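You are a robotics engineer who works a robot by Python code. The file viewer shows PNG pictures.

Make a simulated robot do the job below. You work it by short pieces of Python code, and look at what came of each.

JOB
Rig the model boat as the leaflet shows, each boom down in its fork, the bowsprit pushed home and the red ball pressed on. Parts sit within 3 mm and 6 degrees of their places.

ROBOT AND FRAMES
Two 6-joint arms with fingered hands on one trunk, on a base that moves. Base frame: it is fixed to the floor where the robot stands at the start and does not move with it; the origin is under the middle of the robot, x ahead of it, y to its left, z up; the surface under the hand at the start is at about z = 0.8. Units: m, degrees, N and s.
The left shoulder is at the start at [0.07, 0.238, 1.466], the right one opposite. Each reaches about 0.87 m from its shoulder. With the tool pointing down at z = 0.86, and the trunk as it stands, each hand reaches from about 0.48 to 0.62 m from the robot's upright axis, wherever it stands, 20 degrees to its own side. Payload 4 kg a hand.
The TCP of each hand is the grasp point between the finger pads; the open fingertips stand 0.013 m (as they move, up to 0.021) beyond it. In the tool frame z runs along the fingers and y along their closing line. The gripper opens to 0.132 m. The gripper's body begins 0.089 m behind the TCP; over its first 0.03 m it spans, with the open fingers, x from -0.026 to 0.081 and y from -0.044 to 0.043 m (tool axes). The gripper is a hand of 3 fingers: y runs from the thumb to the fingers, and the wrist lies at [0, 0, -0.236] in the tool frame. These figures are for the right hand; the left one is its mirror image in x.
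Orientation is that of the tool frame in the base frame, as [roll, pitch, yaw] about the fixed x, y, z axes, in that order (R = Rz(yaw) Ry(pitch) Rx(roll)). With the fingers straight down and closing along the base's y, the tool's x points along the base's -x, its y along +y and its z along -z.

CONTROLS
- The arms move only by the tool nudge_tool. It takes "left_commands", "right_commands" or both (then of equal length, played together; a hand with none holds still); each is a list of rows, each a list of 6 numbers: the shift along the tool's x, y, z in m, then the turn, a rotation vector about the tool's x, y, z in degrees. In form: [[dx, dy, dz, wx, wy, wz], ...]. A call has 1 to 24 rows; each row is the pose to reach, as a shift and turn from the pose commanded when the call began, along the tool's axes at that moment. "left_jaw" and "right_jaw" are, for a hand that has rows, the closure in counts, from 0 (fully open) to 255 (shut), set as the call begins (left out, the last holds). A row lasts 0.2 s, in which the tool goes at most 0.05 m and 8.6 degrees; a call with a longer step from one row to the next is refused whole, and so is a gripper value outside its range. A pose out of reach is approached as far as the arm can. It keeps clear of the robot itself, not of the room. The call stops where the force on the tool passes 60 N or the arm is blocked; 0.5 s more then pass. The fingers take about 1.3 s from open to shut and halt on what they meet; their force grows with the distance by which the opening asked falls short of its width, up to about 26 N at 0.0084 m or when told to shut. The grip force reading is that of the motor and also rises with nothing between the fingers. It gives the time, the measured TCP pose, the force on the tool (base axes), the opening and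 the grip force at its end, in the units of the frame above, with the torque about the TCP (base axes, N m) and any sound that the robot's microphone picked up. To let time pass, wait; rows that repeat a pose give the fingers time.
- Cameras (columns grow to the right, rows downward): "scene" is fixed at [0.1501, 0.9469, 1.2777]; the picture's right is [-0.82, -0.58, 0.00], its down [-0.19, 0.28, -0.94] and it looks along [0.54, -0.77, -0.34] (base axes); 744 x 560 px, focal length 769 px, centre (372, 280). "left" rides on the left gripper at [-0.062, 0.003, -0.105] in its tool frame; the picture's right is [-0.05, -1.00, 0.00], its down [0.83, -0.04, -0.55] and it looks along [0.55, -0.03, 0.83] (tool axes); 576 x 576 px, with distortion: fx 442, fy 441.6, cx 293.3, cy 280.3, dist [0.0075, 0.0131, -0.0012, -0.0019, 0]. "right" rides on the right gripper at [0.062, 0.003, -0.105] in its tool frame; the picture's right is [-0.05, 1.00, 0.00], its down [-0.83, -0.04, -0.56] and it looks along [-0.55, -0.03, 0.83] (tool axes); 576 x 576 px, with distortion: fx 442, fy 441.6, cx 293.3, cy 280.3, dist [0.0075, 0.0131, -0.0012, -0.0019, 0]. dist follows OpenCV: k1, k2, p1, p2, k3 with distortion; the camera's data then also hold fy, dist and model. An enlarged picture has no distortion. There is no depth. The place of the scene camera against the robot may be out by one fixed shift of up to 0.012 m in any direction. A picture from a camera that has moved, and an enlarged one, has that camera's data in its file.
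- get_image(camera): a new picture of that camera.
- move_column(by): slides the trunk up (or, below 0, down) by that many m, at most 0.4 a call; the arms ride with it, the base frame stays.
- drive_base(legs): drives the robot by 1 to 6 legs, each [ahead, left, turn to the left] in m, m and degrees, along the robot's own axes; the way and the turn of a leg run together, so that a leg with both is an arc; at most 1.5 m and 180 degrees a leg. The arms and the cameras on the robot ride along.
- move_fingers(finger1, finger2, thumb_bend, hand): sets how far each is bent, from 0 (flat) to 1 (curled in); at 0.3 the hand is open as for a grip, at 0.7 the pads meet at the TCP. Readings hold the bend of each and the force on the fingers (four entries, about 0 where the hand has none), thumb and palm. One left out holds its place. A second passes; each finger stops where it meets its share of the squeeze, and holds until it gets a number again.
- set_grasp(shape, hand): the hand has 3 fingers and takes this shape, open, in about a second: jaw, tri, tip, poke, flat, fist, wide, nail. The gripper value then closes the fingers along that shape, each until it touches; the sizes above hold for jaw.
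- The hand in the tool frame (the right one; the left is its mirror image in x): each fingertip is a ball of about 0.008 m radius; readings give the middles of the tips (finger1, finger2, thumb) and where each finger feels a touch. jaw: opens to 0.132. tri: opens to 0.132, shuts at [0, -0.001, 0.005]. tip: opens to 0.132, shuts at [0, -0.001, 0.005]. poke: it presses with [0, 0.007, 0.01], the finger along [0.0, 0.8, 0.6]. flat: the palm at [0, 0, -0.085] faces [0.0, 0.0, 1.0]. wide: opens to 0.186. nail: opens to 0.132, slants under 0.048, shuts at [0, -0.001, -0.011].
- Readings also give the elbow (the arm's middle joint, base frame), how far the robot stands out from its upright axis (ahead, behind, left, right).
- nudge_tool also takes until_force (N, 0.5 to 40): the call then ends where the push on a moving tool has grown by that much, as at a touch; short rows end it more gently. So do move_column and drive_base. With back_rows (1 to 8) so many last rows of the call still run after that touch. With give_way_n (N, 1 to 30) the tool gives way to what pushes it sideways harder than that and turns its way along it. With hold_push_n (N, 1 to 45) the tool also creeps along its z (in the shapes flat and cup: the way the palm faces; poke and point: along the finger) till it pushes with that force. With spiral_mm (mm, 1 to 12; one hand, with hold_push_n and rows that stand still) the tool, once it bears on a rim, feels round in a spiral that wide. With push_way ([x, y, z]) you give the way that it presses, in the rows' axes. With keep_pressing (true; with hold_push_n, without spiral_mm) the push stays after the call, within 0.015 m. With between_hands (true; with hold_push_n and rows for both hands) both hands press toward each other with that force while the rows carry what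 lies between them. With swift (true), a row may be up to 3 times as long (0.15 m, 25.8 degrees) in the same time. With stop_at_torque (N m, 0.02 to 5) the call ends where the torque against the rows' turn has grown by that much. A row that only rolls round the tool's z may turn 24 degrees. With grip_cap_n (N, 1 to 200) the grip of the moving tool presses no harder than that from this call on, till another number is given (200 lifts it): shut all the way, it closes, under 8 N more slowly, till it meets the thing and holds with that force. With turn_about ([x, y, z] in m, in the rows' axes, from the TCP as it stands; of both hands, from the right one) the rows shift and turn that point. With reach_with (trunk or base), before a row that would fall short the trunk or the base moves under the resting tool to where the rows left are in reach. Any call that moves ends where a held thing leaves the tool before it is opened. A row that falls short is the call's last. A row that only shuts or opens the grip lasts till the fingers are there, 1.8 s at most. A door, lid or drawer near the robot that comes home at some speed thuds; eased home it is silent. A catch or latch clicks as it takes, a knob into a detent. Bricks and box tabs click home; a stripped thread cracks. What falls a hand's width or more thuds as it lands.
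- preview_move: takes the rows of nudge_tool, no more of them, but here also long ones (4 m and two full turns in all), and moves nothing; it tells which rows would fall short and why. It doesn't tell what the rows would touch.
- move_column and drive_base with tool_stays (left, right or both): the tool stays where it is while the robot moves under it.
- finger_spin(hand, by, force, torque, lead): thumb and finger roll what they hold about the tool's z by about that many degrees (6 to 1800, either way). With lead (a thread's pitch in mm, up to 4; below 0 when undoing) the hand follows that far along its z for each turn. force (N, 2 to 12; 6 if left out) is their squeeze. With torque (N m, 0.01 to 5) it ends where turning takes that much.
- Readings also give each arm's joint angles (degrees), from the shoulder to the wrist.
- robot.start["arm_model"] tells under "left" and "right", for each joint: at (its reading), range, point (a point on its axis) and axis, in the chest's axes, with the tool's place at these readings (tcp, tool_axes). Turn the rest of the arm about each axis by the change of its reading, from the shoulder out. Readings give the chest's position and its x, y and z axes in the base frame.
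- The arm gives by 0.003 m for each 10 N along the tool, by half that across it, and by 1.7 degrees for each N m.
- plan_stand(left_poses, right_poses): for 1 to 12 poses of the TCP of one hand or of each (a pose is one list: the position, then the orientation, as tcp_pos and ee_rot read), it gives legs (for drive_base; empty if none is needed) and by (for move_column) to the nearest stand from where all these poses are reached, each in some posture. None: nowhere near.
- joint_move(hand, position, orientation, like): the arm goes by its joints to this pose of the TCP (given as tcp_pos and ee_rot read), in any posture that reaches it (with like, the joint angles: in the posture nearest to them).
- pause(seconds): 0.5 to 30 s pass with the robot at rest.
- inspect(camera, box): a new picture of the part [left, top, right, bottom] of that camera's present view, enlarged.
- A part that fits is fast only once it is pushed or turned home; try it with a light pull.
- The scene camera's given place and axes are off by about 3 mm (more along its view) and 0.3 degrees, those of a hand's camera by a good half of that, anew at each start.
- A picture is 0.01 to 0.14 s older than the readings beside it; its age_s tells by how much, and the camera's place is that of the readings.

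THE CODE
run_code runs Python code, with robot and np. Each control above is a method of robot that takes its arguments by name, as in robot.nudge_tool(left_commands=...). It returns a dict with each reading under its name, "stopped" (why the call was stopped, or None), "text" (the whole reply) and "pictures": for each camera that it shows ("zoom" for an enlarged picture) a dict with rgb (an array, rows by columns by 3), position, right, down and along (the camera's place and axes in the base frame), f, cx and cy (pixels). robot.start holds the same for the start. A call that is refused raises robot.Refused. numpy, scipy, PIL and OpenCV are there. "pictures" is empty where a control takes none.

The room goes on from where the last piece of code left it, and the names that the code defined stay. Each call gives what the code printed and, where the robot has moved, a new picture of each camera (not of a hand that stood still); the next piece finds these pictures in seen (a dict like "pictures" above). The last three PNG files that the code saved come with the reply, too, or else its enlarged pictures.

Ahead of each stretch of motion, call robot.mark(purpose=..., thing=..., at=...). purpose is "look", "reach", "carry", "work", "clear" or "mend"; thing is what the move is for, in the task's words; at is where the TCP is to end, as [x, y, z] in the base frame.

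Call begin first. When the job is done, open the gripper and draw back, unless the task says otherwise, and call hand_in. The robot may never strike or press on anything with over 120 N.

Request:
begin()

```text
The code runs in /workdir/runs/start0.
time_s: 0.0
left_tcp_pos: [0.5218, 0.3386, 1.0618]
left_ee_rot: [180.0, -0.1, -180.0]
left_ft_force: [0.3, 0.3, 0.5]
left_moment: [0.0, 0.02, 0.01]
left_width: 0.1321
left_finger_force: 0.1
left_shape: jaw
left_bend: [0.3, 0.3, 0.3]
left_finger forces: [0.0, 0.1, 0.1, 0.0, 0.0, 0.0]
left_fingertips: [[-0.0127, 0.074, 0.0052], [0.0115, 0.0736, 0.0041], [0.0006, -0.0755, 0.0043]]
left_joint angles: [23.3, 16.7, 0.0, 91.1, 16.8, -114.3, 90.3]
left_elbow: [0.2187, 0.3319, 1.1968]
right_tcp_pos: [0.6, -0.1599, 1.0825]
right_ee_rot: [-179.9, -0.1, 180.0]
right_ft_force: [0.1, 0.1, 0.3]
right_moment: [-0.02, -0.01, -0.01]
right_width: 0.1322
right_finger_force: 0.2
right_shape: jaw
right_bend: [0.3, 0.3, 0.3]
right_finger forces: [0.0, 0.1, 0.0, 0.1, 0.0, 0.0]
right_fingertips: [[0.0125, 0.0742, 0.0052], [-0.012, 0.0736, 0.0048], [-0.0002, -0.0751, 0.0046]]
right_joint angles: [38.7, -9.8, 0.0, 71.5, -8.1, -110.3, -86.7]
right_elbow: [0.2915, -0.1827, 1.2371]
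trunk travel left (down, up): [-0.911, 0.029]
robot x, y, heading: [-0.0024, 0.0017, 0.0]
stands out: [0.639, 0.235, 0.421, 0.3]
chest position: [0.0045, 0.0009, 1.4658]
chest axes: [[1.0, 0.0, -0.003], [0.0, 1.0, -0.0006], [0.003, 0.0006, 1.0]]
at 0 s; pictures: scene, right, left
```

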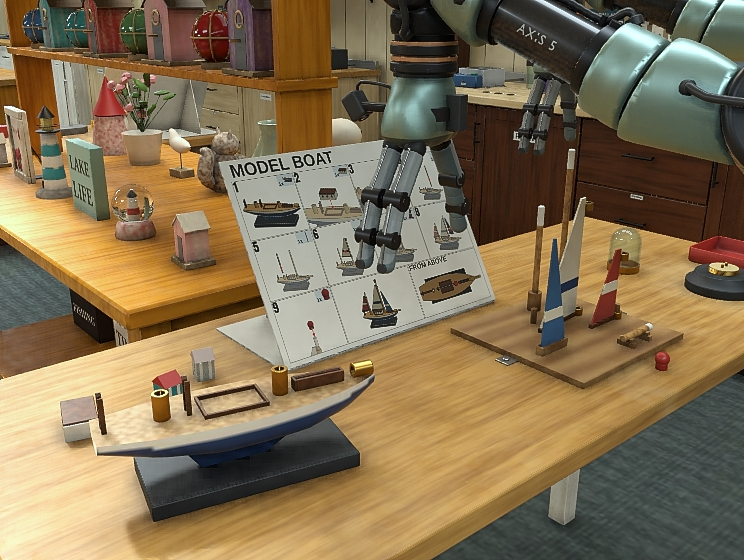

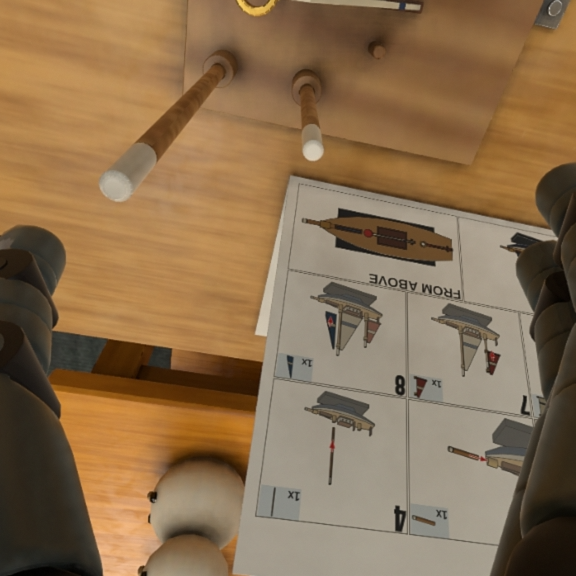

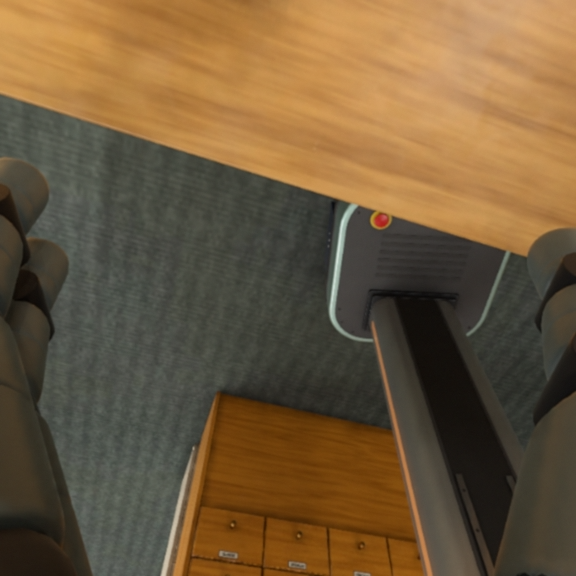

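```python
from PIL import Image
import json
print({k:v for k,v in robot.start.items() if k not in ('pictures','text','arm_model')})
print(robot.start['arm_model'])
for k,p in robot.start['pictures'].items():
    print(k,{a:b for a,b in p.items() if a!='rgb'})
r=robot.inspect(camera='scene',box=[215,130,505,380])
print(r['text'])
Image.fromarray(r['pictures']['zoom']['rgb']).save('a.png')
r=robot.inspect(camera='scene',box=[440,130,700,400])
Image.fromarray(r['pictures']['zoom']['rgb']).save('b.png')
r=robot.inspect(camera='scene',box=[50,300,390,540])
Image.fromarray(r['pictures']['zoom']['rgb']).save('c.png')
```

```text
{'stopped': None, 'time_s': 0.0, 'left_tcp_pos': [0.5218, 0.3386, 1.0618], 'left_ee_rot': [180.0, -0.1, -180.0], 'left_ft_force': [0.3, 0.3, 0.5], 'left_moment': [0.0, 0.02, 0.01], 'left_width': 0.1321, 'left_finger_force': 0.1, 'left_shape': 'jaw', 'left_bend': [0.3, 0.3, 0.3], 'left_finger forces': [0.0, 0.1, 0.1, 0.0, 0.0, 0.0], 'left_fingertips': [[-0.0127, 0.074, 0.0052], [0.0115, 0.0736, 0.0041], [0.0006, -0.0755, 0.0043]], 'left_joint angles': [23.3, 16.7, 0.0, 91.1, 16.8, -114.3, 90.3], 'left_elbow': [0.2187, 0.3319, 1.1968], 'right_tcp_pos': [0.6, -0.1599, 1.0825], 'right_ee_rot': [-179.9, -0.1, 180.0], 'right_ft_force': [0.1, 0.1, 0.3], 'right_moment': [-0.02, -0.01, -0.01], 'right_width': 0.1322, 'right_finger_force': 0.2, 'right_shape': 'jaw', 'right_bend': [0.3, 0.3, 0.3], 'right_finger forces': [0.0, 0.1, 0.0, 0.1, 0.0, 0.0], 'right_fingertips': [[0.0125, 0.0742, 0.0052], [-0.012, 0.0736, 0.0048], [-0.0002, -0.0751, 0.0046]], 'right_joint angles': [38.7, -9.8, 0.0, 71.5, -8.1, -110.3, -86.7], 'right_elbow': [0.2915, -0.1827, 1.2371], 'trunk travel left (down, up)': [-0.911, 0.029], 'robot x, y, heading': [-0.0024, 0.0017, 0.0], 'stands out':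 [0.639, 0.235, 0.421, 0.3], 'chest position': [0.0045, 0.0009, 1.4658], 'chest axes': [[1.0, 0.0, -0.003], [0.0, 1.0, -0.0006], [0.003, 0.0006, 1.0]]}
{'left': {'at': [23.31, 16.69, 0.0, 91.14, 16.83, -114.29, 90.35], 'range': [[-66.0, 170.0], [-23.0, 147.0], [0.0, 0.0], [2.0, 144.0], [-164.0, 164.0], [-115.0, 115.0], [-172.0, 172.0]], 'point': [[0.0656, 0.167, 0.0007], [0.0656, 0.2368, 0.0008], [0.1023, 0.2644, -0.0837], [0.2154, 0.329, -0.2688], [0.3191, 0.337, -0.2529], [0.5142, 0.3357, -0.1637], [0.5145, 0.3357, -0.2187]], 'axis': [[0.0, -1.0, -0.0006], [0.9172, -0.0002, 0.3985], [0.0, 0.0, 0.0], [0.1145, -0.9577, -0.264], [-0.9094, 0.006, -0.4159], [-0.0062, -1.0, -0.0007], [-0.005, -0.0007, 1.0]], 'slides': [False, False, False, False, False, False, False], 'tcp': [0.5154, 0.3359, -0.4], 'tool_axes': [[-1.0, 0.0001, -0.005], [0.0001, 1.0, 0.0007], [0.005, 0.0007, -1.0]]}, 'right': {'at': [38.66, -9.8, 0.0, 71.53, -8.14, -110.31, -86.69], 'range': [[-66.0, 170.0], [-23.0, 147.0], [0.0, 0.0], [2.0, 144.0], [-164.0, 164.0], [-115.0, 115.0], [-172.0, 172.0]], 'point': [[0.0656, -0.1688, 0.0005], [0.0656, -0.2386, 0.0005], [0.125, -0.2222, -0.0733], [0.2869, -0.1839, -0.2268], [0.3914, -0.1736, -0.219], [0.5919, -0.1621, -0.1435], [0.5922, -0.162, -0.1985]], 'axis': [[0.0, -1.0, -0.0006], [-0.7789, 0.0004, -0.6271], [0.0, 0.0, 0.0], [0.1068, -0.9853, -0.1332], [0.9346, 0.0537, 0.3517], [0.0576, -0.9983, -0.0006], [0.0049, 0.0009, -1.0]], 'slides': [False, False, False, False, False, False, False], 'tcp': [0.5931, -0.1619, -0.3799], 'tool_axes': [[-1.0, 0.0002, -0.0049], [0.0002, 1.0, 0.0009], [0.0049, 0.0009, -1.0]]}}
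scene {'position': array([0.1501, 0.9469, 1.2777]), 'right': array([-0.8179, -0.5753,  0.    ]), 'down': array([-0.1943,  0.2763, -0.9412]), 'along': array([ 0.5415, -0.7699, -0.3378]), 'f': 769.3, 'cx': 372.0, 'cy': 280.0, 'age_s': 0.025}
right {'position': array([ 0.5383, -0.1563,  1.1873]), 'right': array([ 5.220e-02,  9.986e-01, -2.000e-04]), 'down': array([ 0.8312, -0.0433,  0.5543]), 'along': array([ 0.5536, -0.029 , -0.8323]), 'f': 442.0, 'cx': 293.3, 'cy': 280.3, 'fy': 441.6, 'dist': array([ 0.0075,  0.0131, -0.0012, -0.0019,  0.    ]), 'model': 'radial', 'age_s': 0.047}
left {'position': array([0.5828, 0.341 , 1.1649]), 'right': array([ 5.290e-02, -9.986e-01,  2.000e-04]), 'down': array([-0.8303, -0.0439,  0.5554]), 'along': array([-0.5547, -0.0295, -0.8315]), 'f': 442.0, 'cx': 293.3, 'cy': 280.3, 'fy': 441.6, 'dist': array([ 0.0075,  0.0131, -0.0012, -0.0019,  0.    ]), 'model': 'radial', 'age_s': 0.048}
2.24 times; it has an f, cx and cy of its own
at 0 s; pictures: a.png, b.png, c.png
```

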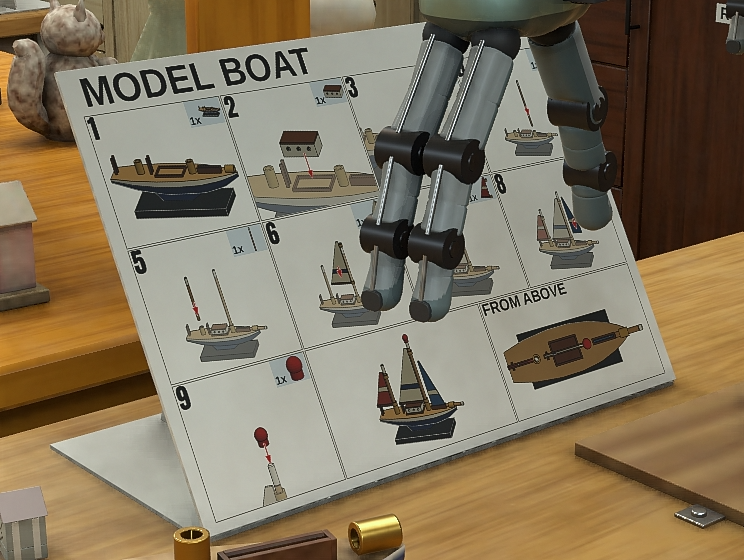

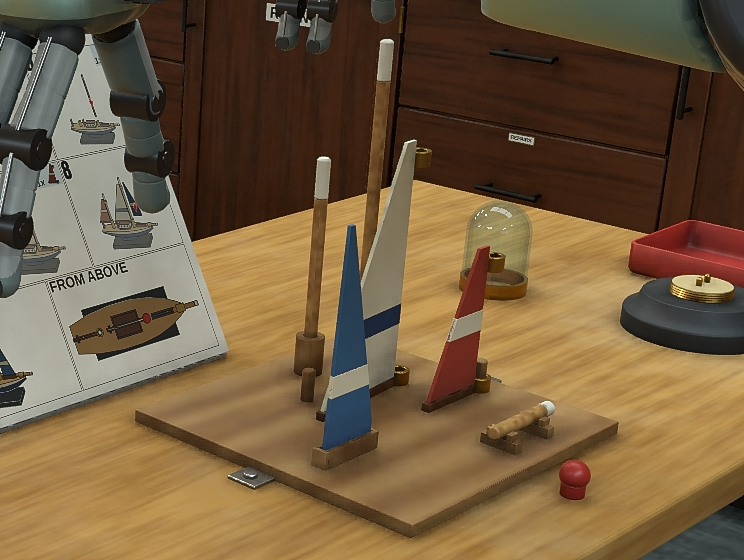

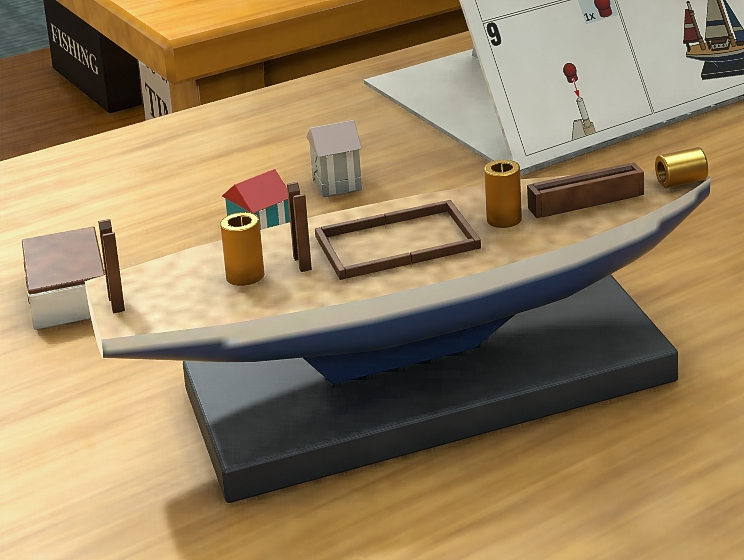

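```python
def zoom(cam,box,name=None):
    r=robot.inspect(camera=cam,box=list(box))
    p=r['pictures']['zoom']
    if name: Image.fromarray(p['rgb']).save(name)
    return p
z1=zoom('scene',[225,160,365,265],'a.png')
z2=zoom('scene',[245,225,385,330],'b.png')
z3=zoom('scene',[275,265,415,370],'c.png')
```

```text
at 0 s; pictures: a.png, b.png, c.png
```

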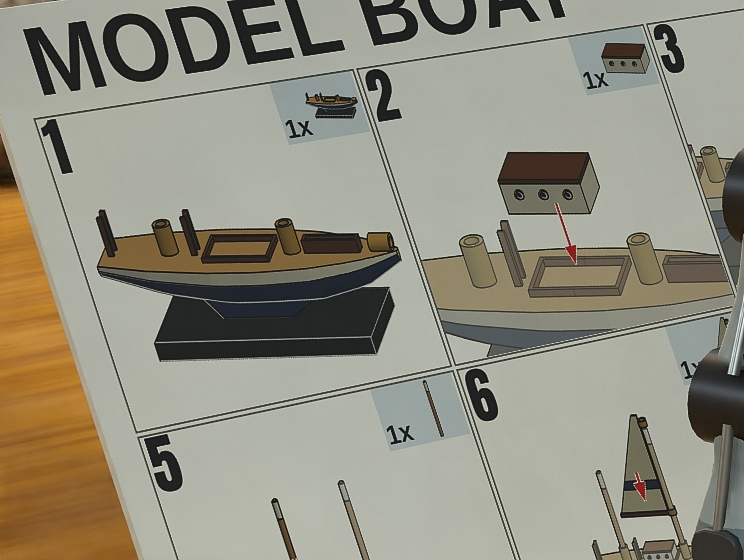

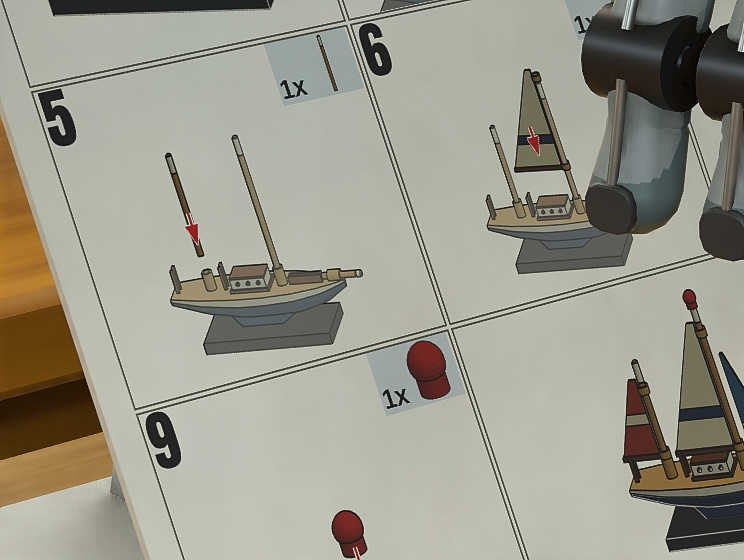

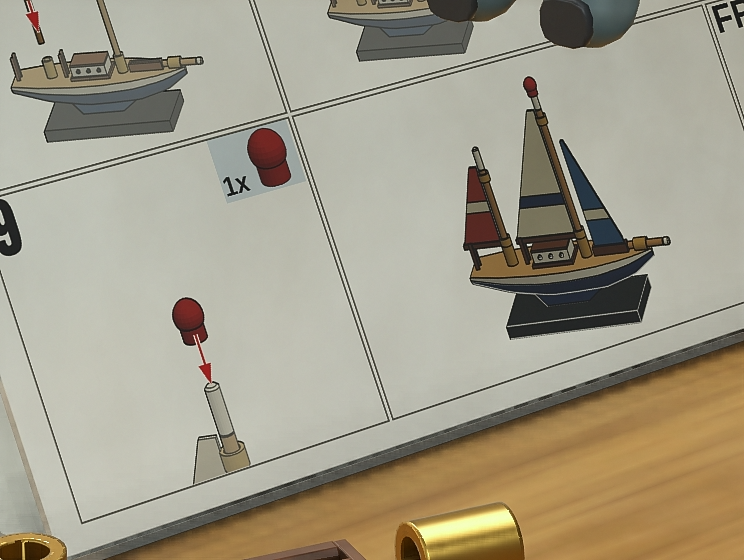

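```python
def zoomr(cam,box,name):
    p=zoom(cam,box)
    Image.fromarray(p['rgb'][::-1,::-1]).save(name)
    return p
z1=zoomr('right',[280,170,480,320],'a.png')
z2=zoomr('right',[270,270,540,420],'b.png')
z3=zoomr('right',[250,370,540,560],'c.png')
```

```text
at 0 s; pictures: a.png, b.png, c.png
```

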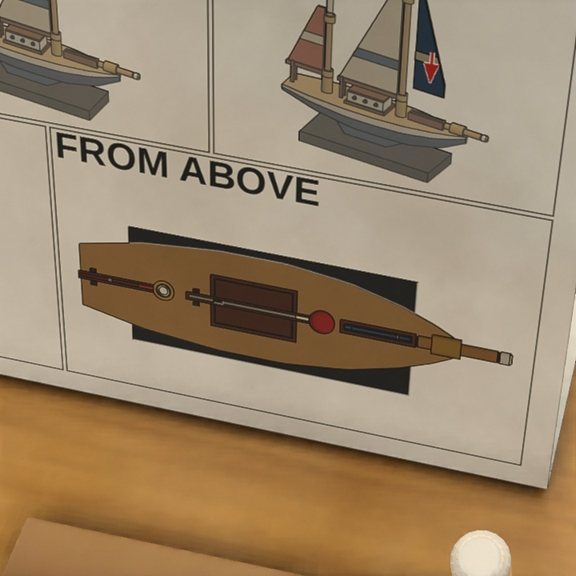

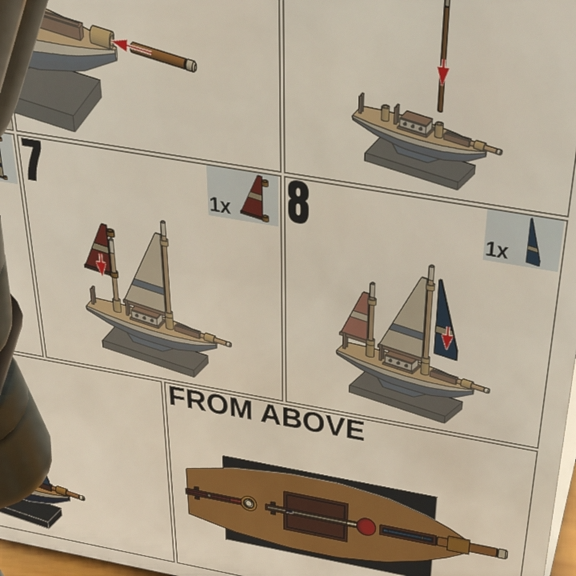

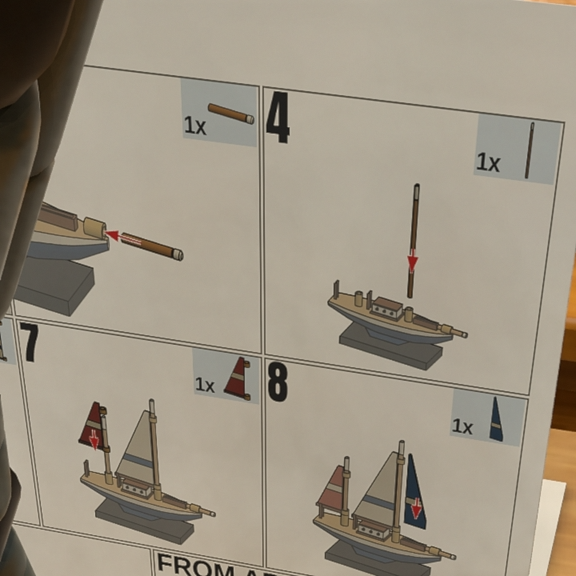

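```python
zs1=zoom('scene',[50,360,174,453],'a.png')
zs2=zoom('scene',[160,350,284,443],'b.png')
zs3=zoom('scene',[262,335,386,428],'c.png')
print({k:v for k,v in zs1.items() if k!='rgb'})
```

```text
{'position': array([0.1501, 0.9469, 1.2777]), 'right': array([-0.8179, -0.5753,  0.    ]), 'down': array([-0.1943,  0.2763, -0.9412]), 'along': array([ 0.5415, -0.7699, -0.3378]), 'f': 4615.8, 'cx': 1932.0, 'cy': -479.0, 'age_s': 0.025}
at 0 s; pictures: a.png, b.png, c.png
```

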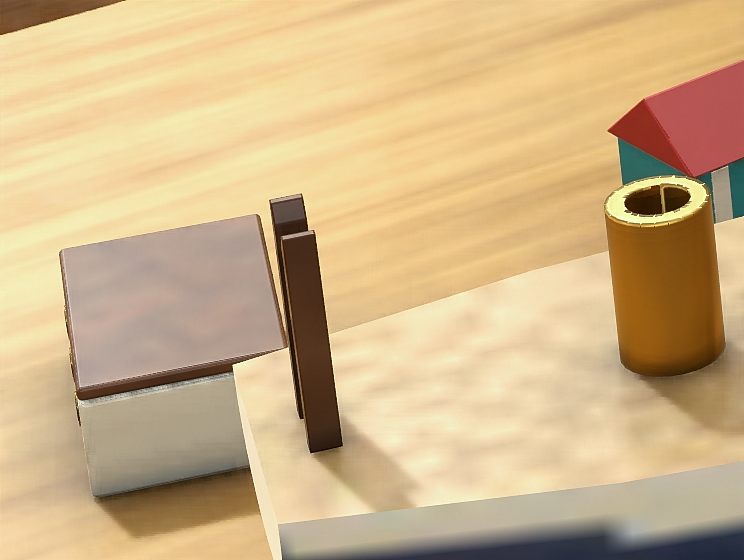

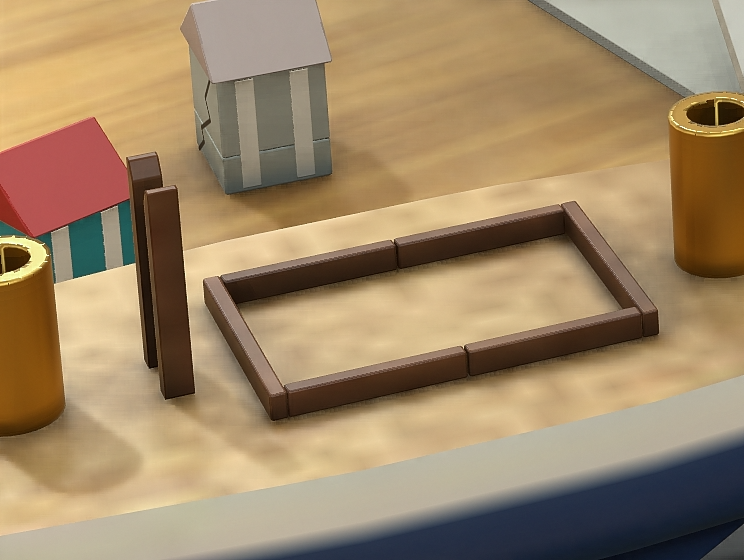

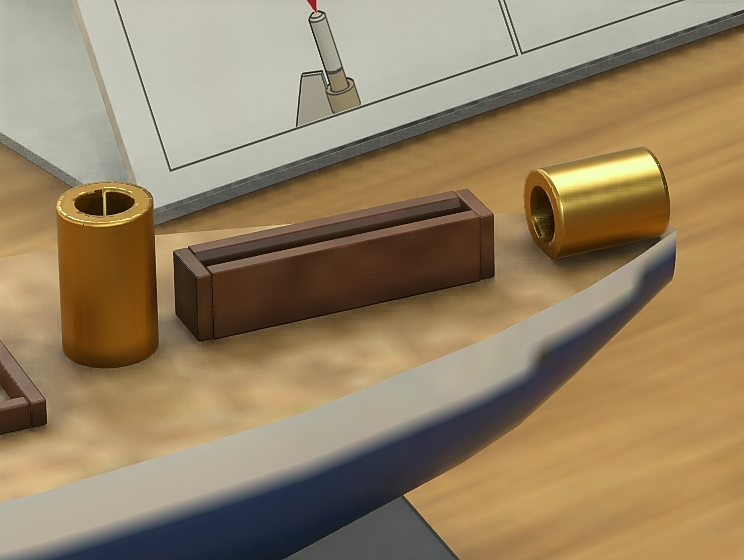

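```python
zt1=zoom('scene',[510,275,634,368],'a.png')
zt2=zoom('scene',[575,295,699,388],'b.png')
zt3=zoom('scene',[500,140,660,260],'c.png')
```

```text
at 0 s; pictures: a.png, b.png, c.png
```

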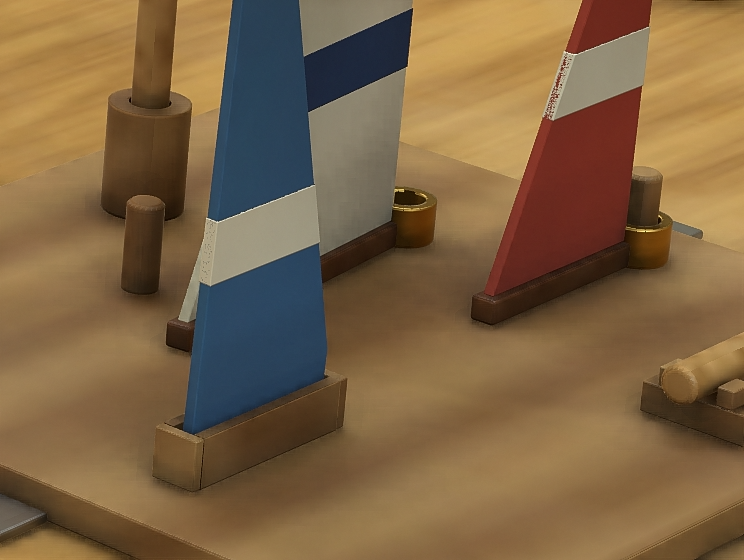

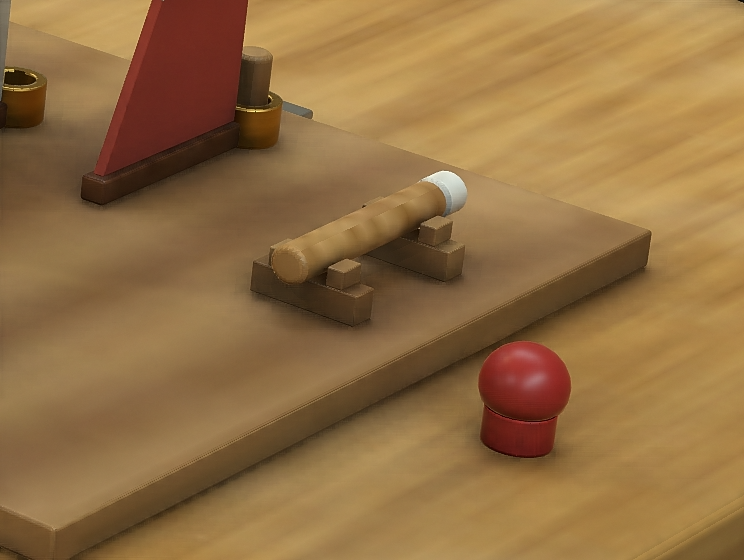

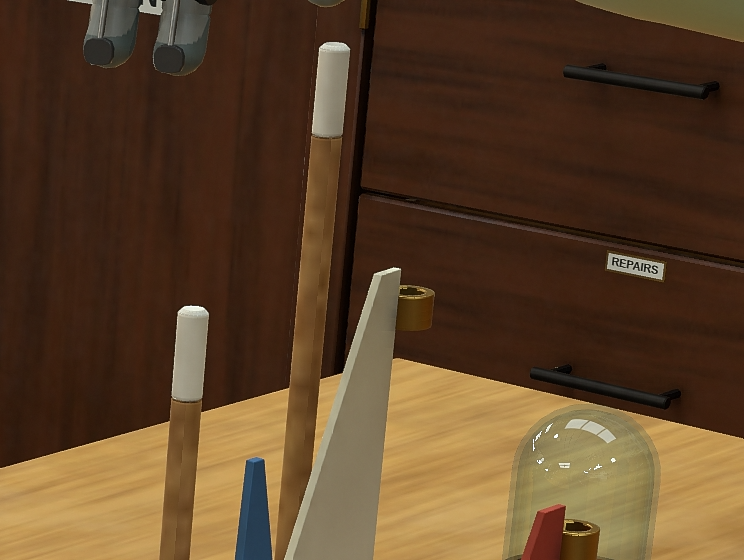

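```python
import cv2
from scipy.spatial.transform import Rotation as Rot
from scipy.optimize import least_squares
np.set_printoptions(precision=4,suppress=True,linewidth=150)
def ray(p,u,v):
    fx=p['f']; fy=p.get('fy',fx)
    if p.get('dist') is not None and np.any(np.array(p['dist'])!=0):
        K=np.array([[fx,0,p['cx']],[0,fy,p['cy']],[0,0,1]])
        x,y=cv2.undistortPoints(np.array([[[u,v]]],float),K,np.array(p['dist']))[0,0]
    else:
        x=(u-p['cx'])/fx; y=(v-p['cy'])/fy
    d=np.array(p['along'])+x*np.array(p['right'])+y*np.array(p['down'])
    return np.array(p['position'],float),d/np.linalg.norm(d)
def onz(p,u,v,z):
    o,d=ray(p,u,v); return o+d*(z-o[2])/d[2]
def proj(p,X):
    X=np.atleast_2d(np.array(X,float))-np.array(p['position'])
    z=X@np.array(p['along']); x=X@np.array(p['right'])/z; y=X@np.array(p['down'])/z
    fx=p['f']; fy=p.get('fy',fx)
    if p.get('dist') is not None:
        k1,k2,p1,p2,k3=p['dist']; r2=x*x+y*y; f=1+k1*r2+k2*r2*r2+k3*r2**3
        x,y=x*f+2*p1*x*y+p2*(r2+2*x*x), y*f+p1*(r2+2*y*y)+2*p2*x*y
    return np.squeeze(np.stack([fx*x+p['cx'],fy*y+p['cy']],-1))
def tri(*obs):
    A=np.zeros((3,3)); b=np.zeros(3); rs=[]
    for p,u,v in obs:
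        o,d=ray(p,u,v); M=np.eye(3)-np.outer(d,d); A+=M; b+=M@o; rs.append((o,M))
    X=np.linalg.solve(A,b)
    return X,[round(float(np.linalg.norm(M@(X-o))),4) for o,M in rs]
zr1=zoom('right',[160,0,400,240],'a.png')
zr2=zoom('right',[360,0,576,216],'b.png')
zr3=zoom('right',[80,110,200,230],'c.png')
S0=robot.start['pictures']['scene']; R0=robot.start['pictures']['right']
```

```text
at 0 s; pictures: a.png, b.png, c.png
```

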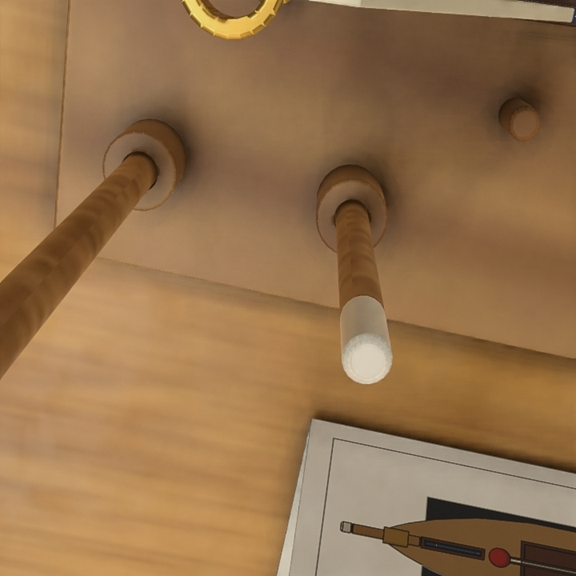

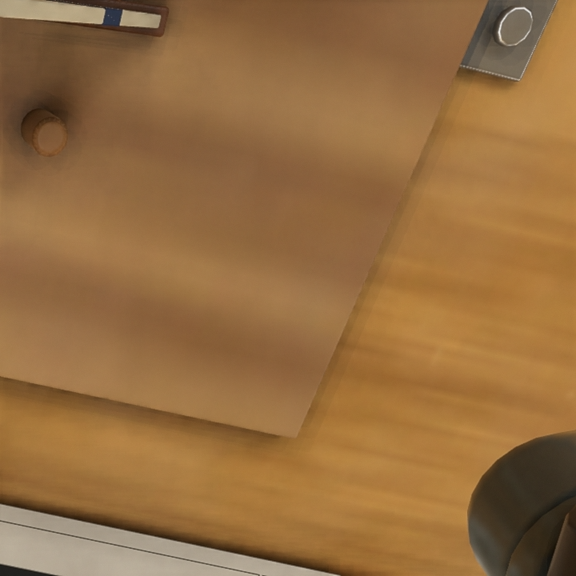

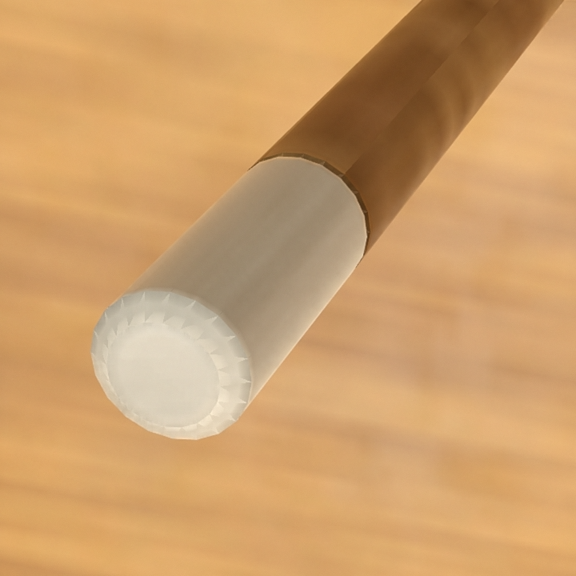

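```python
zt4=zoom('scene',[440,290,564,383],'a.png')
print('main top',tri((zt3,334,45),(zr3,163,375)))
print('mizzen top',tri((zt3,193,309),(zr1,368,361)))
print('peg top',tri((zt1,146,200),(zr1,524,122)))
print('mizzen holder top',tri((zt1,150,101),(zr1,352,216)))
print('tray corner',tri((S0,451,329),(zr2,296,437)))
print('leaflet corner',tri((S0,494,302),(zr1,313,419)))
print('boom end',tri((zt1,175,322),(zr2,166,20)))
# fingertips of left hand in the scene camera
def Rm(rpy): return Rot.from_euler('xyz',rpy,degrees=True).as_matrix()
for h in ('left','right'):
    R=Rm(robot.start[h+'_ee_rot']); P=np.array(robot.start[h+'_tcp_pos'])
    for t in robot.start[h+'_fingertips']:
        X=P+R@np.array(t); print(h,X,proj(S0,X))
zf=zoom('scene',[350,190,474,283],'b.png')
zf2=zoom('scene',[500,90,624,183],'c.png')
for h,z in (('left',zf),('right',zf2)):
    R=Rm(robot.start[h+'_ee_rot']); P=np.array(robot.start[h+'_tcp_pos'])
    for t in robot.start[h+'_fingertips']:
        X=P+R@np.array(t); print(h,X,proj(z,X))
```

```text
main top (array([ 0.5846, -0.2113,  1.0643]), [0.0005, 0.0005])
mizzen top (array([ 0.6021, -0.1504,  0.9835]), [0.0004, 0.0004])
peg top (array([ 0.5798, -0.0982,  0.8362]), [0.0006, 0.0006])
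mizzen holder top (array([ 0.602 , -0.1499,  0.8427]), [0.0005, 0.0005])
tray corner (array([ 0.6754, -0.0087,  0.8096]), [0.0011, 0.0011])
leaflet corner (array([ 0.6804, -0.1662,  0.8019]), [0.0003, 0.0003])
boom end (array([ 0.5563, -0.0659,  0.8193]), [0.0004, 0.0004])
left [0.5345 0.4126 1.0566] [364.2311 264.2704]
left [0.5103 0.4122 1.0577] [386.6978 267.9378]
left [0.5212 0.2631 1.0575] [458.232  228.3934]
right [ 0.5875 -0.0857  1.0772] [537.3348 152.9636]
right [ 0.612  -0.0863  1.0776] [521.7035 150.8791]
right [ 0.6002 -0.235   1.078 ] [568.4453 137.5677]
left [0.5345 0.4126 1.0566] [ 85.3864 446.6224]
left [0.5103 0.4122 1.0577] [220.1869 468.627 ]
left [0.5212 0.2631 1.0575] [649.3921 231.3603]
right [ 0.5875 -0.0857  1.0772] [224.0089 378.7814]
right [ 0.612  -0.0863  1.0776] [130.2212 366.2747]
right [ 0.6002 -0.235   1.078 ] [410.6716 286.4064]
at 0 s; pictures: a.png, b.png, c.png
```

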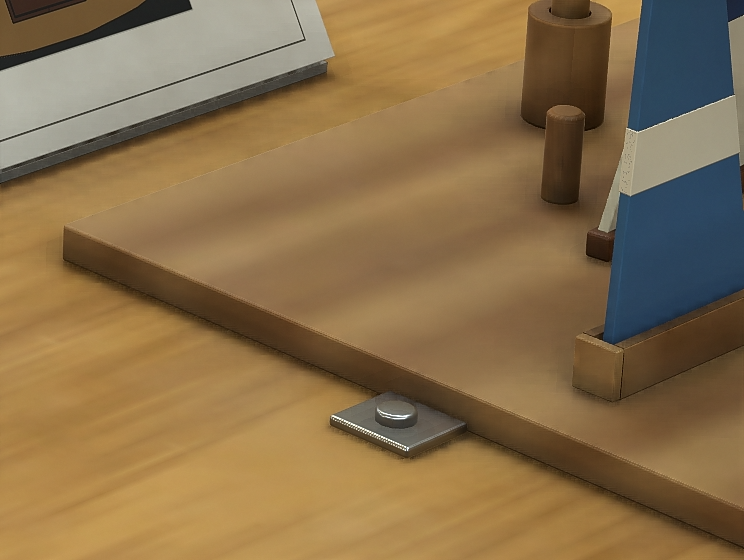

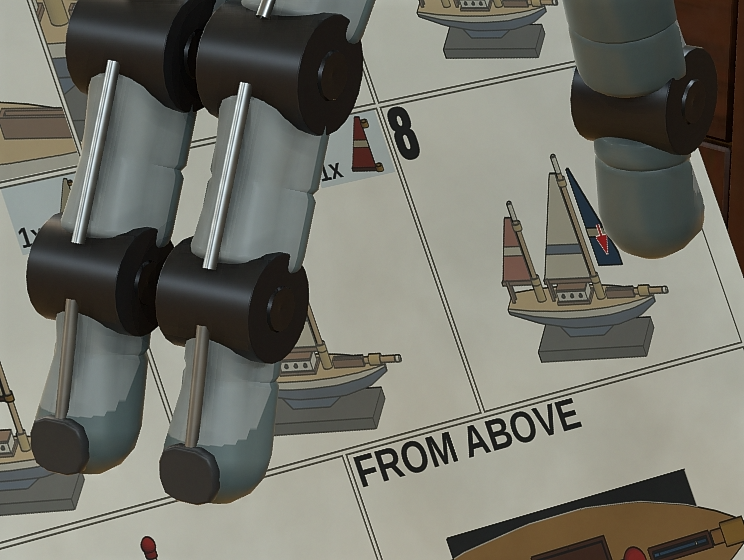

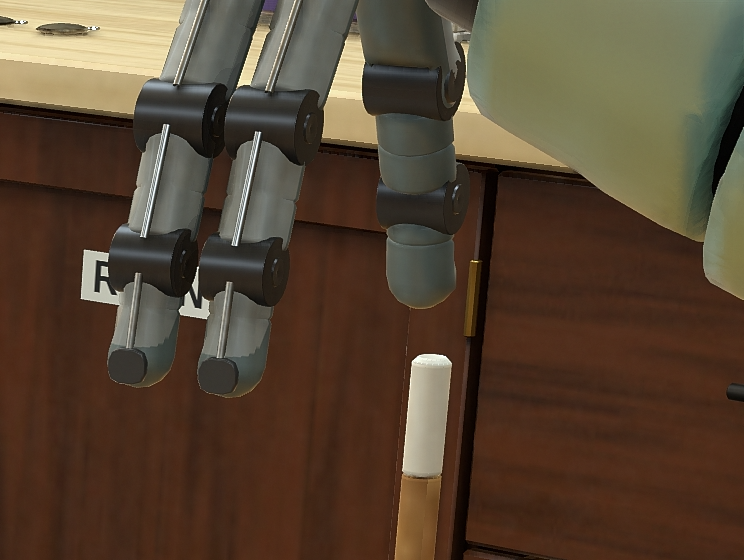

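```python
zb=zoom('scene',[120,430,380,540],'a.png')
print({k:v for k,v in zb.items() if k in('f','cx','cy')})
T=0.80
for n,p,u,v,z in [('stand FL bottom',S0,153,520,T),('stand FR bottom',S0,360,465,T),
  ('cabin bl',zs1,93,498,T),('cabin br?',zs1,248,467,T),('ball base',zt2,517,443,T),
  ('grey hut',zs2,227,194,T),('grey hut',zs2,332,174,T),
  ('tray corner near',zt2,55,530,T+.008),('tray corner r',zt2,650,232,T+.008),('tray c',zt4,65,228,T+.008),
  ('jib holder near',zt1,198,490,T+.008),('jib holder near l',zt1,153,478,T+.008),('jib holder far',zt1,343,428,T+.008),
  ('red boom end',zt1,491,324,T+.008),('red ring',zt1,645,258,T+.008),('white ring',zt1,412,238,T+.008),('white boom end',zt1,185,351,T+.008),
  ('table edge',S0,415,560,T),('table edge',S0,744,351,T),('table far edge',S0,0,378,T),('table far',S0,240,310,T),
  ('leaflet l',S0,289,368,T),('leaflet back',S0,216,329,T),('dome',S0,623,270,T)]:
    print(n,onz(p,u,v,z))
L0=robot.start['pictures']['left']
print(onz(L0,0,94,T),onz(L0,525,256,T))
```

```text
{'f': 2201.4, 'cx': 721.1, 'cy': -241.2}
stand FL bottom [0.6901 0.5536 0.8   ]
stand FR bottom [0.5799 0.3588 0.8   ]
cabin bl [0.8851 0.518  0.8   ]
cabin br? [0.8703 0.4938 0.8   ]
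ball base [ 0.3767 -0.0746  0.8   ]
grey hut [0.8735 0.3245 0.8   ]
grey hut [0.8615 0.3041 0.8   ]
tray corner near [0.4435 0.0445 0.808 ]
tray corner r [ 0.3795 -0.1987  0.808 ]
tray c [ 0.6782 -0.0151  0.808 ]
jib holder near [ 0.5207 -0.0007  0.808 ]
jib holder near l [ 0.5321 -0.0007  0.808 ]
jib holder far [ 0.506  -0.0537  0.808 ]
red boom end [ 0.4992 -0.1362  0.808 ]
red ring [ 0.4814 -0.2025  0.808 ]
white ring [ 0.5371 -0.1804  0.808 ]
white boom end [ 0.5563 -0.0751  0.808 ]
table edge [0.4485 0.4544 0.8   ]
table edge [ 0.2942 -0.2034  0.8   ]
table far edge [1.1022 0.4704 0.8   ]
table far [1.0102 0.1045 0.8   ]
leaflet l [0.8016 0.2217 0.8   ]
leaflet back [0.9848 0.1835 0.8   ]
dome [ 0.5568 -0.4635  0.8   ]
[0.499  0.5614 0.8   ] [0.3789 0.1079 0.8   ]
at 0 s; pictures: a.png
```

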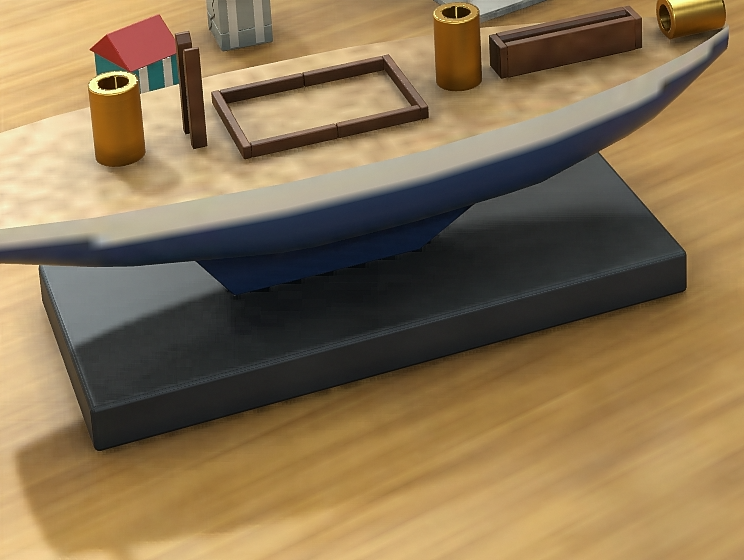

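```python
zb1=zoom('scene',[110,435,234,528],'a.png')
zb2=zoom('scene',[270,390,394,483],'b.png')
zt5=zoom('scene',[530,185,654,278],'c.png')
```

```text
at 0 s; pictures: a.png, b.png, c.png
```

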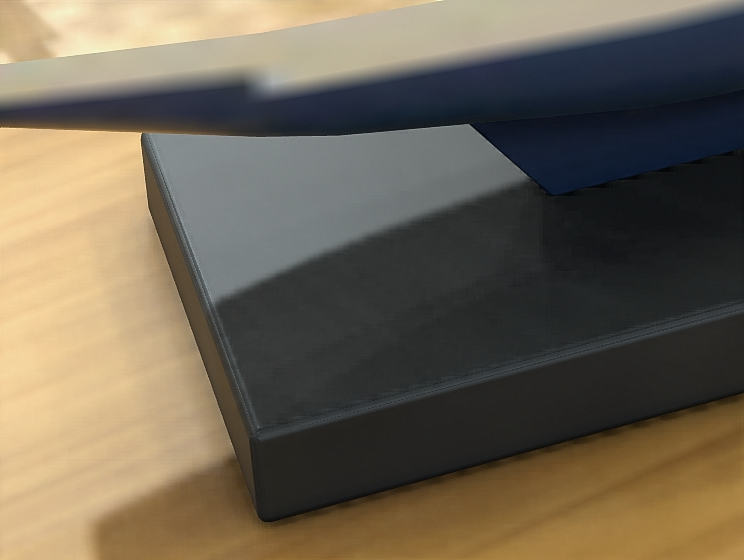

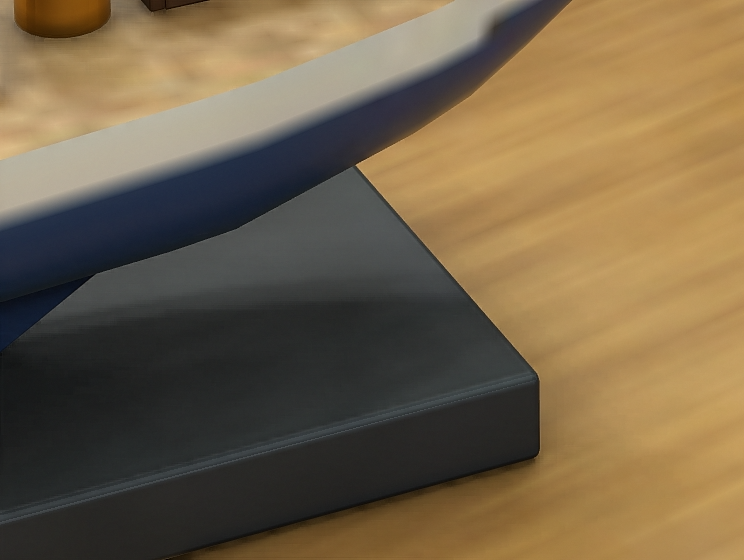

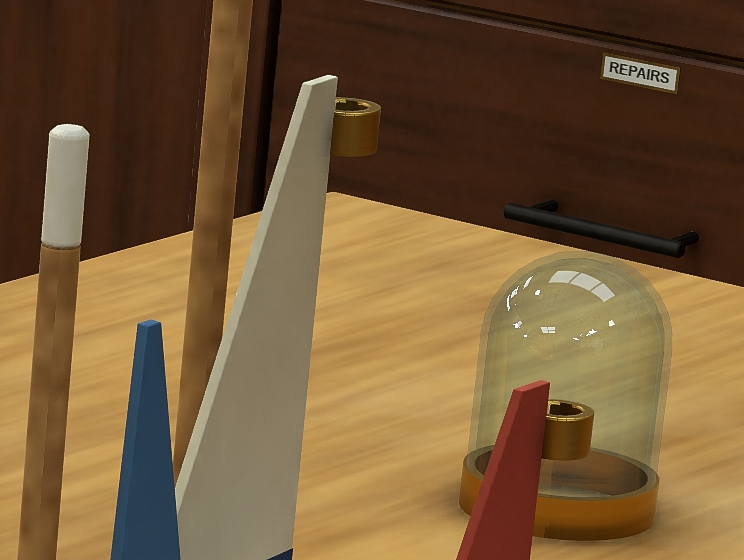

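```python
def onplane(p,u,v,P0,n):
    o,d=ray(p,u,v); return o+d*((np.array(P0)-o)@n)/(d@n)
def vert(p,u,v,xy):
    o,d=ray(p,u,v); t=((np.array(xy[:2])-o[:2])@d[:2])/(d[:2]@d[:2]); return o+d*t
T=0.802
A=onz(zb1,264,523,T); B=onz(zb2,541,457,T); C=onz(zb1,150,212,T)
print(A,B,C,np.linalg.norm(A-B),np.linalg.norm(A-C),vert(zb1,256,432,A))
ax=(B-A)/np.linalg.norm(B-A); nn=np.array([-ax[1],ax[0],0]); print(ax,nn,(C-A)@ax,(C-A)@nn, np.degrees(np.arctan2(ax[1],ax[0])))
H0=(A+B)/2+nn*((C-A)@nn)/2
print(H0)
def hull(p,u,v,off=0):
    X=onplane(p,u,v,H0+off*nn,nn); return X,round((X-H0)@ax,4)
for n,a in [('mizzen sock top',(zs1,657,200)),('main sock top',(zs3,104,202)),('main sock bot',(zs3,110,345)),('mizzen sock bot',(zs1,672,352)),
            ('tube aft',(zs3,541,213)),('tube fore',(zs3,653,191)),('bow tip',(zs3,676,231)),('fork miz top',(zs1,292,215)),('fork main top',(zs2,152,171)),
            ('slot aft',(zs3,190,258)),('slot fore',(zs3,478,202))]:
    print(n,hull(*a))
```

```text
[0.6845 0.5567 0.802 ] [0.5768 0.3628 0.802 ] [0.7717 0.5096 0.802 ] 0.22186419134570876 0.09906169085141181 [0.6843 0.5564 0.8195]
[-0.4857 -0.8741  0.    ] [ 0.8741 -0.4857  0.    ] -0.0012108402883762148 0.09905429046808993 -119.05915625245909
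[0.674  0.4357 0.802 ]
mizzen sock top (array([0.7155, 0.5104, 0.9132]), np.float64(-0.0855))
main sock top (array([0.6545, 0.4007, 0.9134]), np.float64(0.04))
main sock bot (array([0.6546, 0.4008, 0.8851]), np.float64(0.0399))
mizzen sock bot (array([0.7156, 0.5106, 0.8847]), np.float64(-0.0857))
tube aft (array([0.6134, 0.3267, 0.8929]), np.float64(0.1247))
tube fore (array([0.6022, 0.3065, 0.8925]), np.float64(0.1478))
bow tip (array([0.5998, 0.3022, 0.8831]), np.float64(0.1526))
fork miz top (array([0.743 , 0.56  , 0.9237]), np.float64(-0.1422))
fork main top (array([0.7026, 0.4872, 0.9238]), np.float64(-0.059))
slot aft (array([0.6469, 0.387 , 0.8989]), np.float64(0.0556))
slot fore (array([0.6196, 0.3378, 0.8979]), np.float64(0.112))
at 0 s; pictures: none, as the robot has not moved
```

```python
D=0.8843
def hc(X): return np.array([(X-H0)@ax,(X-H0)@nn,X[2]])
print('frame bottom corners'); 
for uv in [(272,420),(659,333)]: print(hc(onz(zs2,*uv,D)))
X=onz(zs2,272,420,D); print('frame top',vert(zs2,271,396,X))
ft=vert(zs2,271,396,X)[2]
for uv in [(271,396),(658,309),(575,201),(204,280),(220,279),(563,206),(285,387),(640,308)]: print(uv,hc(onz(zs2,*uv,ft)))
print('fork main'); 
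for uv in [(146,192),(177,185),(128,157),(157,152),(131,163),(148,188)]: print(uv,hc(onz(zs2,*uv,0.9238)))
print('slot')
for uv in [(174,250),(196,278),(494,213),(466,189),(207,264),(196,251),(457,197),(470,210)]: print(uv,hc(onz(zs3,*uv,0.8985)))
print('socket dia', (154-56)/zs3['f']*((np.array([0.6545,0.4007,0.9134])-S0['position'])@S0['along']),(135-74)/zs3['f']*((np.array([0.6545,0.4007,0.9134])-S0['position'])@S0['along']))
print('cabin')
X=onz(zs1,93,498,T); print(X,vert(zs1,78,391,X),vert(zs1,79,400,X))
ch=vert(zs1,78,391,X)[2]
cc=np.array([onz(zs1,*uv,ch) for uv in [(78,391),(287,348),(259,213),(60,250)]]); print(cc,cc.mean(0),[np.linalg.norm(cc[i]-cc[(i+1)%4]) for i in range(4)])
print([np.degrees(np.arctan2(*(cc[(i+1)%4]-cc[i])[[1,0]])) for i in range(4)])
def size(p,px,X): return px/p['f']*((np.array(X)-p['position'])@p['along'])
print('mast dia',size(zt5,40,[0.6021,-0.1504,0.98]))
print('ring outer',size(zt1,54,[0.537,-0.18,0.81]), 'ring inner',size(zt1,38,[0.537,-0.18,0.81]))
print('ball',size(zt2,92,[0.3767,-0.0746,0.81]),size(zt2,73,[0.3767,-0.0746,0.81]), vert(zt2,527,341,onz(zt2,517,443,T)),vert(zt2,525,381,onz(zt2,517,443,T)),onz(zt2,517,443,T))
TT=0.8096
W=onz(zt1,412,238,TT); print('white ring low',W,vert(zt1,414,197,W),'top ring',vert(zt5,355,105,W),vert(zt5,354,148,W),'head',vert(zt5,336,76,W))
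Rr=onz(zt1,645,258,TT); print('red ring low',Rr,vert(zt1,647,220,Rr),'peg',vert(zt1,647,172,Rr),'top ring',vert(zt5,567,409,Rr),'head',vert(zt5,548,381,Rr))
for n,uv in [('white boom end',(185,351)),('white boom end2',(166,345)),('white boom ring end',(394,246)),('red boom end',(491,324)),('red boom end2',(471,318)),('red ring end',(626,267)),('jib holder',(198,490)),('jib holder',(153,478)),('jib holder',(343,428))]:
    print(n,onz(zt1,*uv,TT))
for n,uv in [('cradle',(250,291)),('cradle',(355,326)),('cradle',(371,320)),('cradle2',(446,281)),('cradle2',(462,275))]:
    print(n,onz(zt2,*uv,TT))
```

```text
frame bottom corners
[-0.0469 -0.021   0.8843]
[ 0.021  -0.0209  0.8843]
frame top [0.6783 0.4868 0.8888]
(271, 396) [-0.0468 -0.021   0.8888]
(658, 309) [ 0.0211 -0.0206  0.8888]
(575, 201) [0.0206 0.0244 0.8888]
(204, 280) [-0.0472  0.024   0.8888]
(220, 279) [-0.0446  0.0232  0.8888]
(563, 206) [0.018  0.0235 0.8888]
(285, 387) [-0.0439 -0.0191  0.8888]
(640, 308) [ 0.0184 -0.0189  0.8888]
fork main
(146, 192) [-0.0616 -0.0072  0.9238]
(177, 185) [-0.0564 -0.007   0.9238]
(128, 157) [-0.0614  0.0068  0.9238]
(157, 152) [-0.0566  0.0066  0.9238]
(131, 163) [-0.0615  0.0044  0.9238]
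(148, 188) [-0.061  -0.0059  0.9238]
slot
(174, 250) [0.0544 0.005  0.8985]
(196, 278) [ 0.0541 -0.007   0.8985]
(494, 213) [ 0.1123 -0.0065  0.8985]
(466, 189) [0.1117 0.0048 0.8985]
(207, 264) [ 0.0578 -0.0028  0.8985]
(196, 251) [0.0578 0.0029 0.8985]
(457, 197) [0.1089 0.0025 0.8985]
(470, 210) [ 0.1089 -0.0035  0.8985]
socket dia 0.017339968577494688 0.010793245747216082
cabin
[0.882  0.5198 0.802 ] [0.8819 0.5195 0.8253] [0.8819 0.5196 0.8234]
[[0.8819 0.5195 0.8253]
 [0.8631 0.4866 0.8253]
 [0.9141 0.4558 0.8253]
 [0.9336 0.4885 0.8253]] [0.8982 0.4876 0.8253] [np.float64(0.0379478024922683), np.float64(0.059608448053776096), np.float64(0.03810579541166387), np.float64(0.06032367497164236)]
[np.float64(-119.68725520127242), np.float64(-31.109076968245063), np.float64(59.23164892104386), np.float64(149.0514430924021)]
mast dia 0.010313551973655702
ring outer 0.014449319485246328 ring inner 0.010168039637765936
ball 0.021269858858702716 0.016877170616144545 [ 0.3766 -0.0701  0.8277] [ 0.3759 -0.0703  0.8178] [ 0.3757 -0.0703  0.802 ]
white ring low [ 0.5357 -0.1766  0.8096] [ 0.5362 -0.1764  0.8213] top ring [ 0.5364 -0.1764  0.9937] [ 0.5357 -0.1766  0.9825] head [ 0.5414 -0.1746  1.0009]
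red ring low [ 0.4803 -0.1986  0.8096] [ 0.4809 -0.1984  0.8203] peg [ 0.4822 -0.198   0.8337] top ring [ 0.4811 -0.1984  0.9173] head [ 0.4862 -0.1968  0.9242]
white boom end [ 0.5549 -0.0716  0.8096]
white boom end2 [ 0.5603 -0.0724  0.8096]
white boom ring end [ 0.5376 -0.1684  0.8096]
red boom end [ 0.498  -0.1326  0.8096]
red boom end2 [ 0.5035 -0.1334  0.8096]
red ring end [ 0.4824 -0.1896  0.8096]
jib holder [0.5194 0.0025 0.8096]
jib holder [0.5308 0.0025 0.8096]
jib holder [ 0.5048 -0.0503  0.8096]
cradle [ 0.4492 -0.1015  0.8096]
cradle [ 0.4219 -0.096   0.8096]
cradle [ 0.4198 -0.1016  0.8096]
cradle2 [ 0.4118 -0.135   0.8096]
cradle2 [ 0.4097 -0.1409  0.8096]
at 0 s; pictures: none, as the robot has not moved
```

```python
for z in (0.0,0.15,0.25,0.35):
    print(z,[onz(L0,*uv,z)[:2].round(3).tolist() for uv in [(372,295),(456,297),(345,335),(350,207),(505,255),(475,332),(381,219)]])
print('leg',onz(S0,563,522,0))
print('col',[ (vert(L0,u,v,[0.0,0.05]),) for u,v in [(432,575)]])
zl=zoom('left',[300,180,576,576],'a.png')
zh=zoom('scene',[320,0,500,280],'b.png')
zh2=zoom('scene',[420,0,744,200],'c.png')
for pose in ([0.898,0.488,0.815,180,0,180],[1.1,0.4,0.83,180,0,180],[1.0,0.4,0.83,180,0,180]):
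    try:
        r=robot.plan_stand(left_poses=[pose]); print(r['text'] if r else r)
    except Exception as e: print(e)
```

```text
0.0 [[-0.238, 0.042], [-0.232, -0.233], [-0.412, 0.109], [0.065, 0.151], [-0.068, -0.341], [-0.375, -0.336], [0.033, 0.057]]
0.15 [[-0.132, 0.08], [-0.127, -0.159], [-0.284, 0.139], [0.132, 0.176], [0.016, -0.253], [-0.252, -0.249], [0.104, 0.093]]
0.25 [[-0.062, 0.106], [-0.057, -0.11], [-0.199, 0.159], [0.176, 0.192], [0.072, -0.195], [-0.17, -0.191], [0.151, 0.118]]
0.35 [[0.008, 0.132], [0.013, -0.06], [-0.113, 0.179], [0.221, 0.208], [0.128, -0.136], [-0.088, -0.133], [0.198, 0.142]]
leg [ 0.7091 -0.7177  0.    ]
col [(array([-0.0282,  0.1328,  0.9057]),)]
legs: [[0.375, 0.15, 0.0]]
by: -0.2
legs: [[0.45, 0.375, 0.0], [0.0, 0.0, -30.0]]
by: -0.2
legs: [[0.375, 0.075, 0.0], [0.0, 0.0, -15.0]]
by: -0.4
at 0 s; pictures: scene, a.png, b.png, c.png
```

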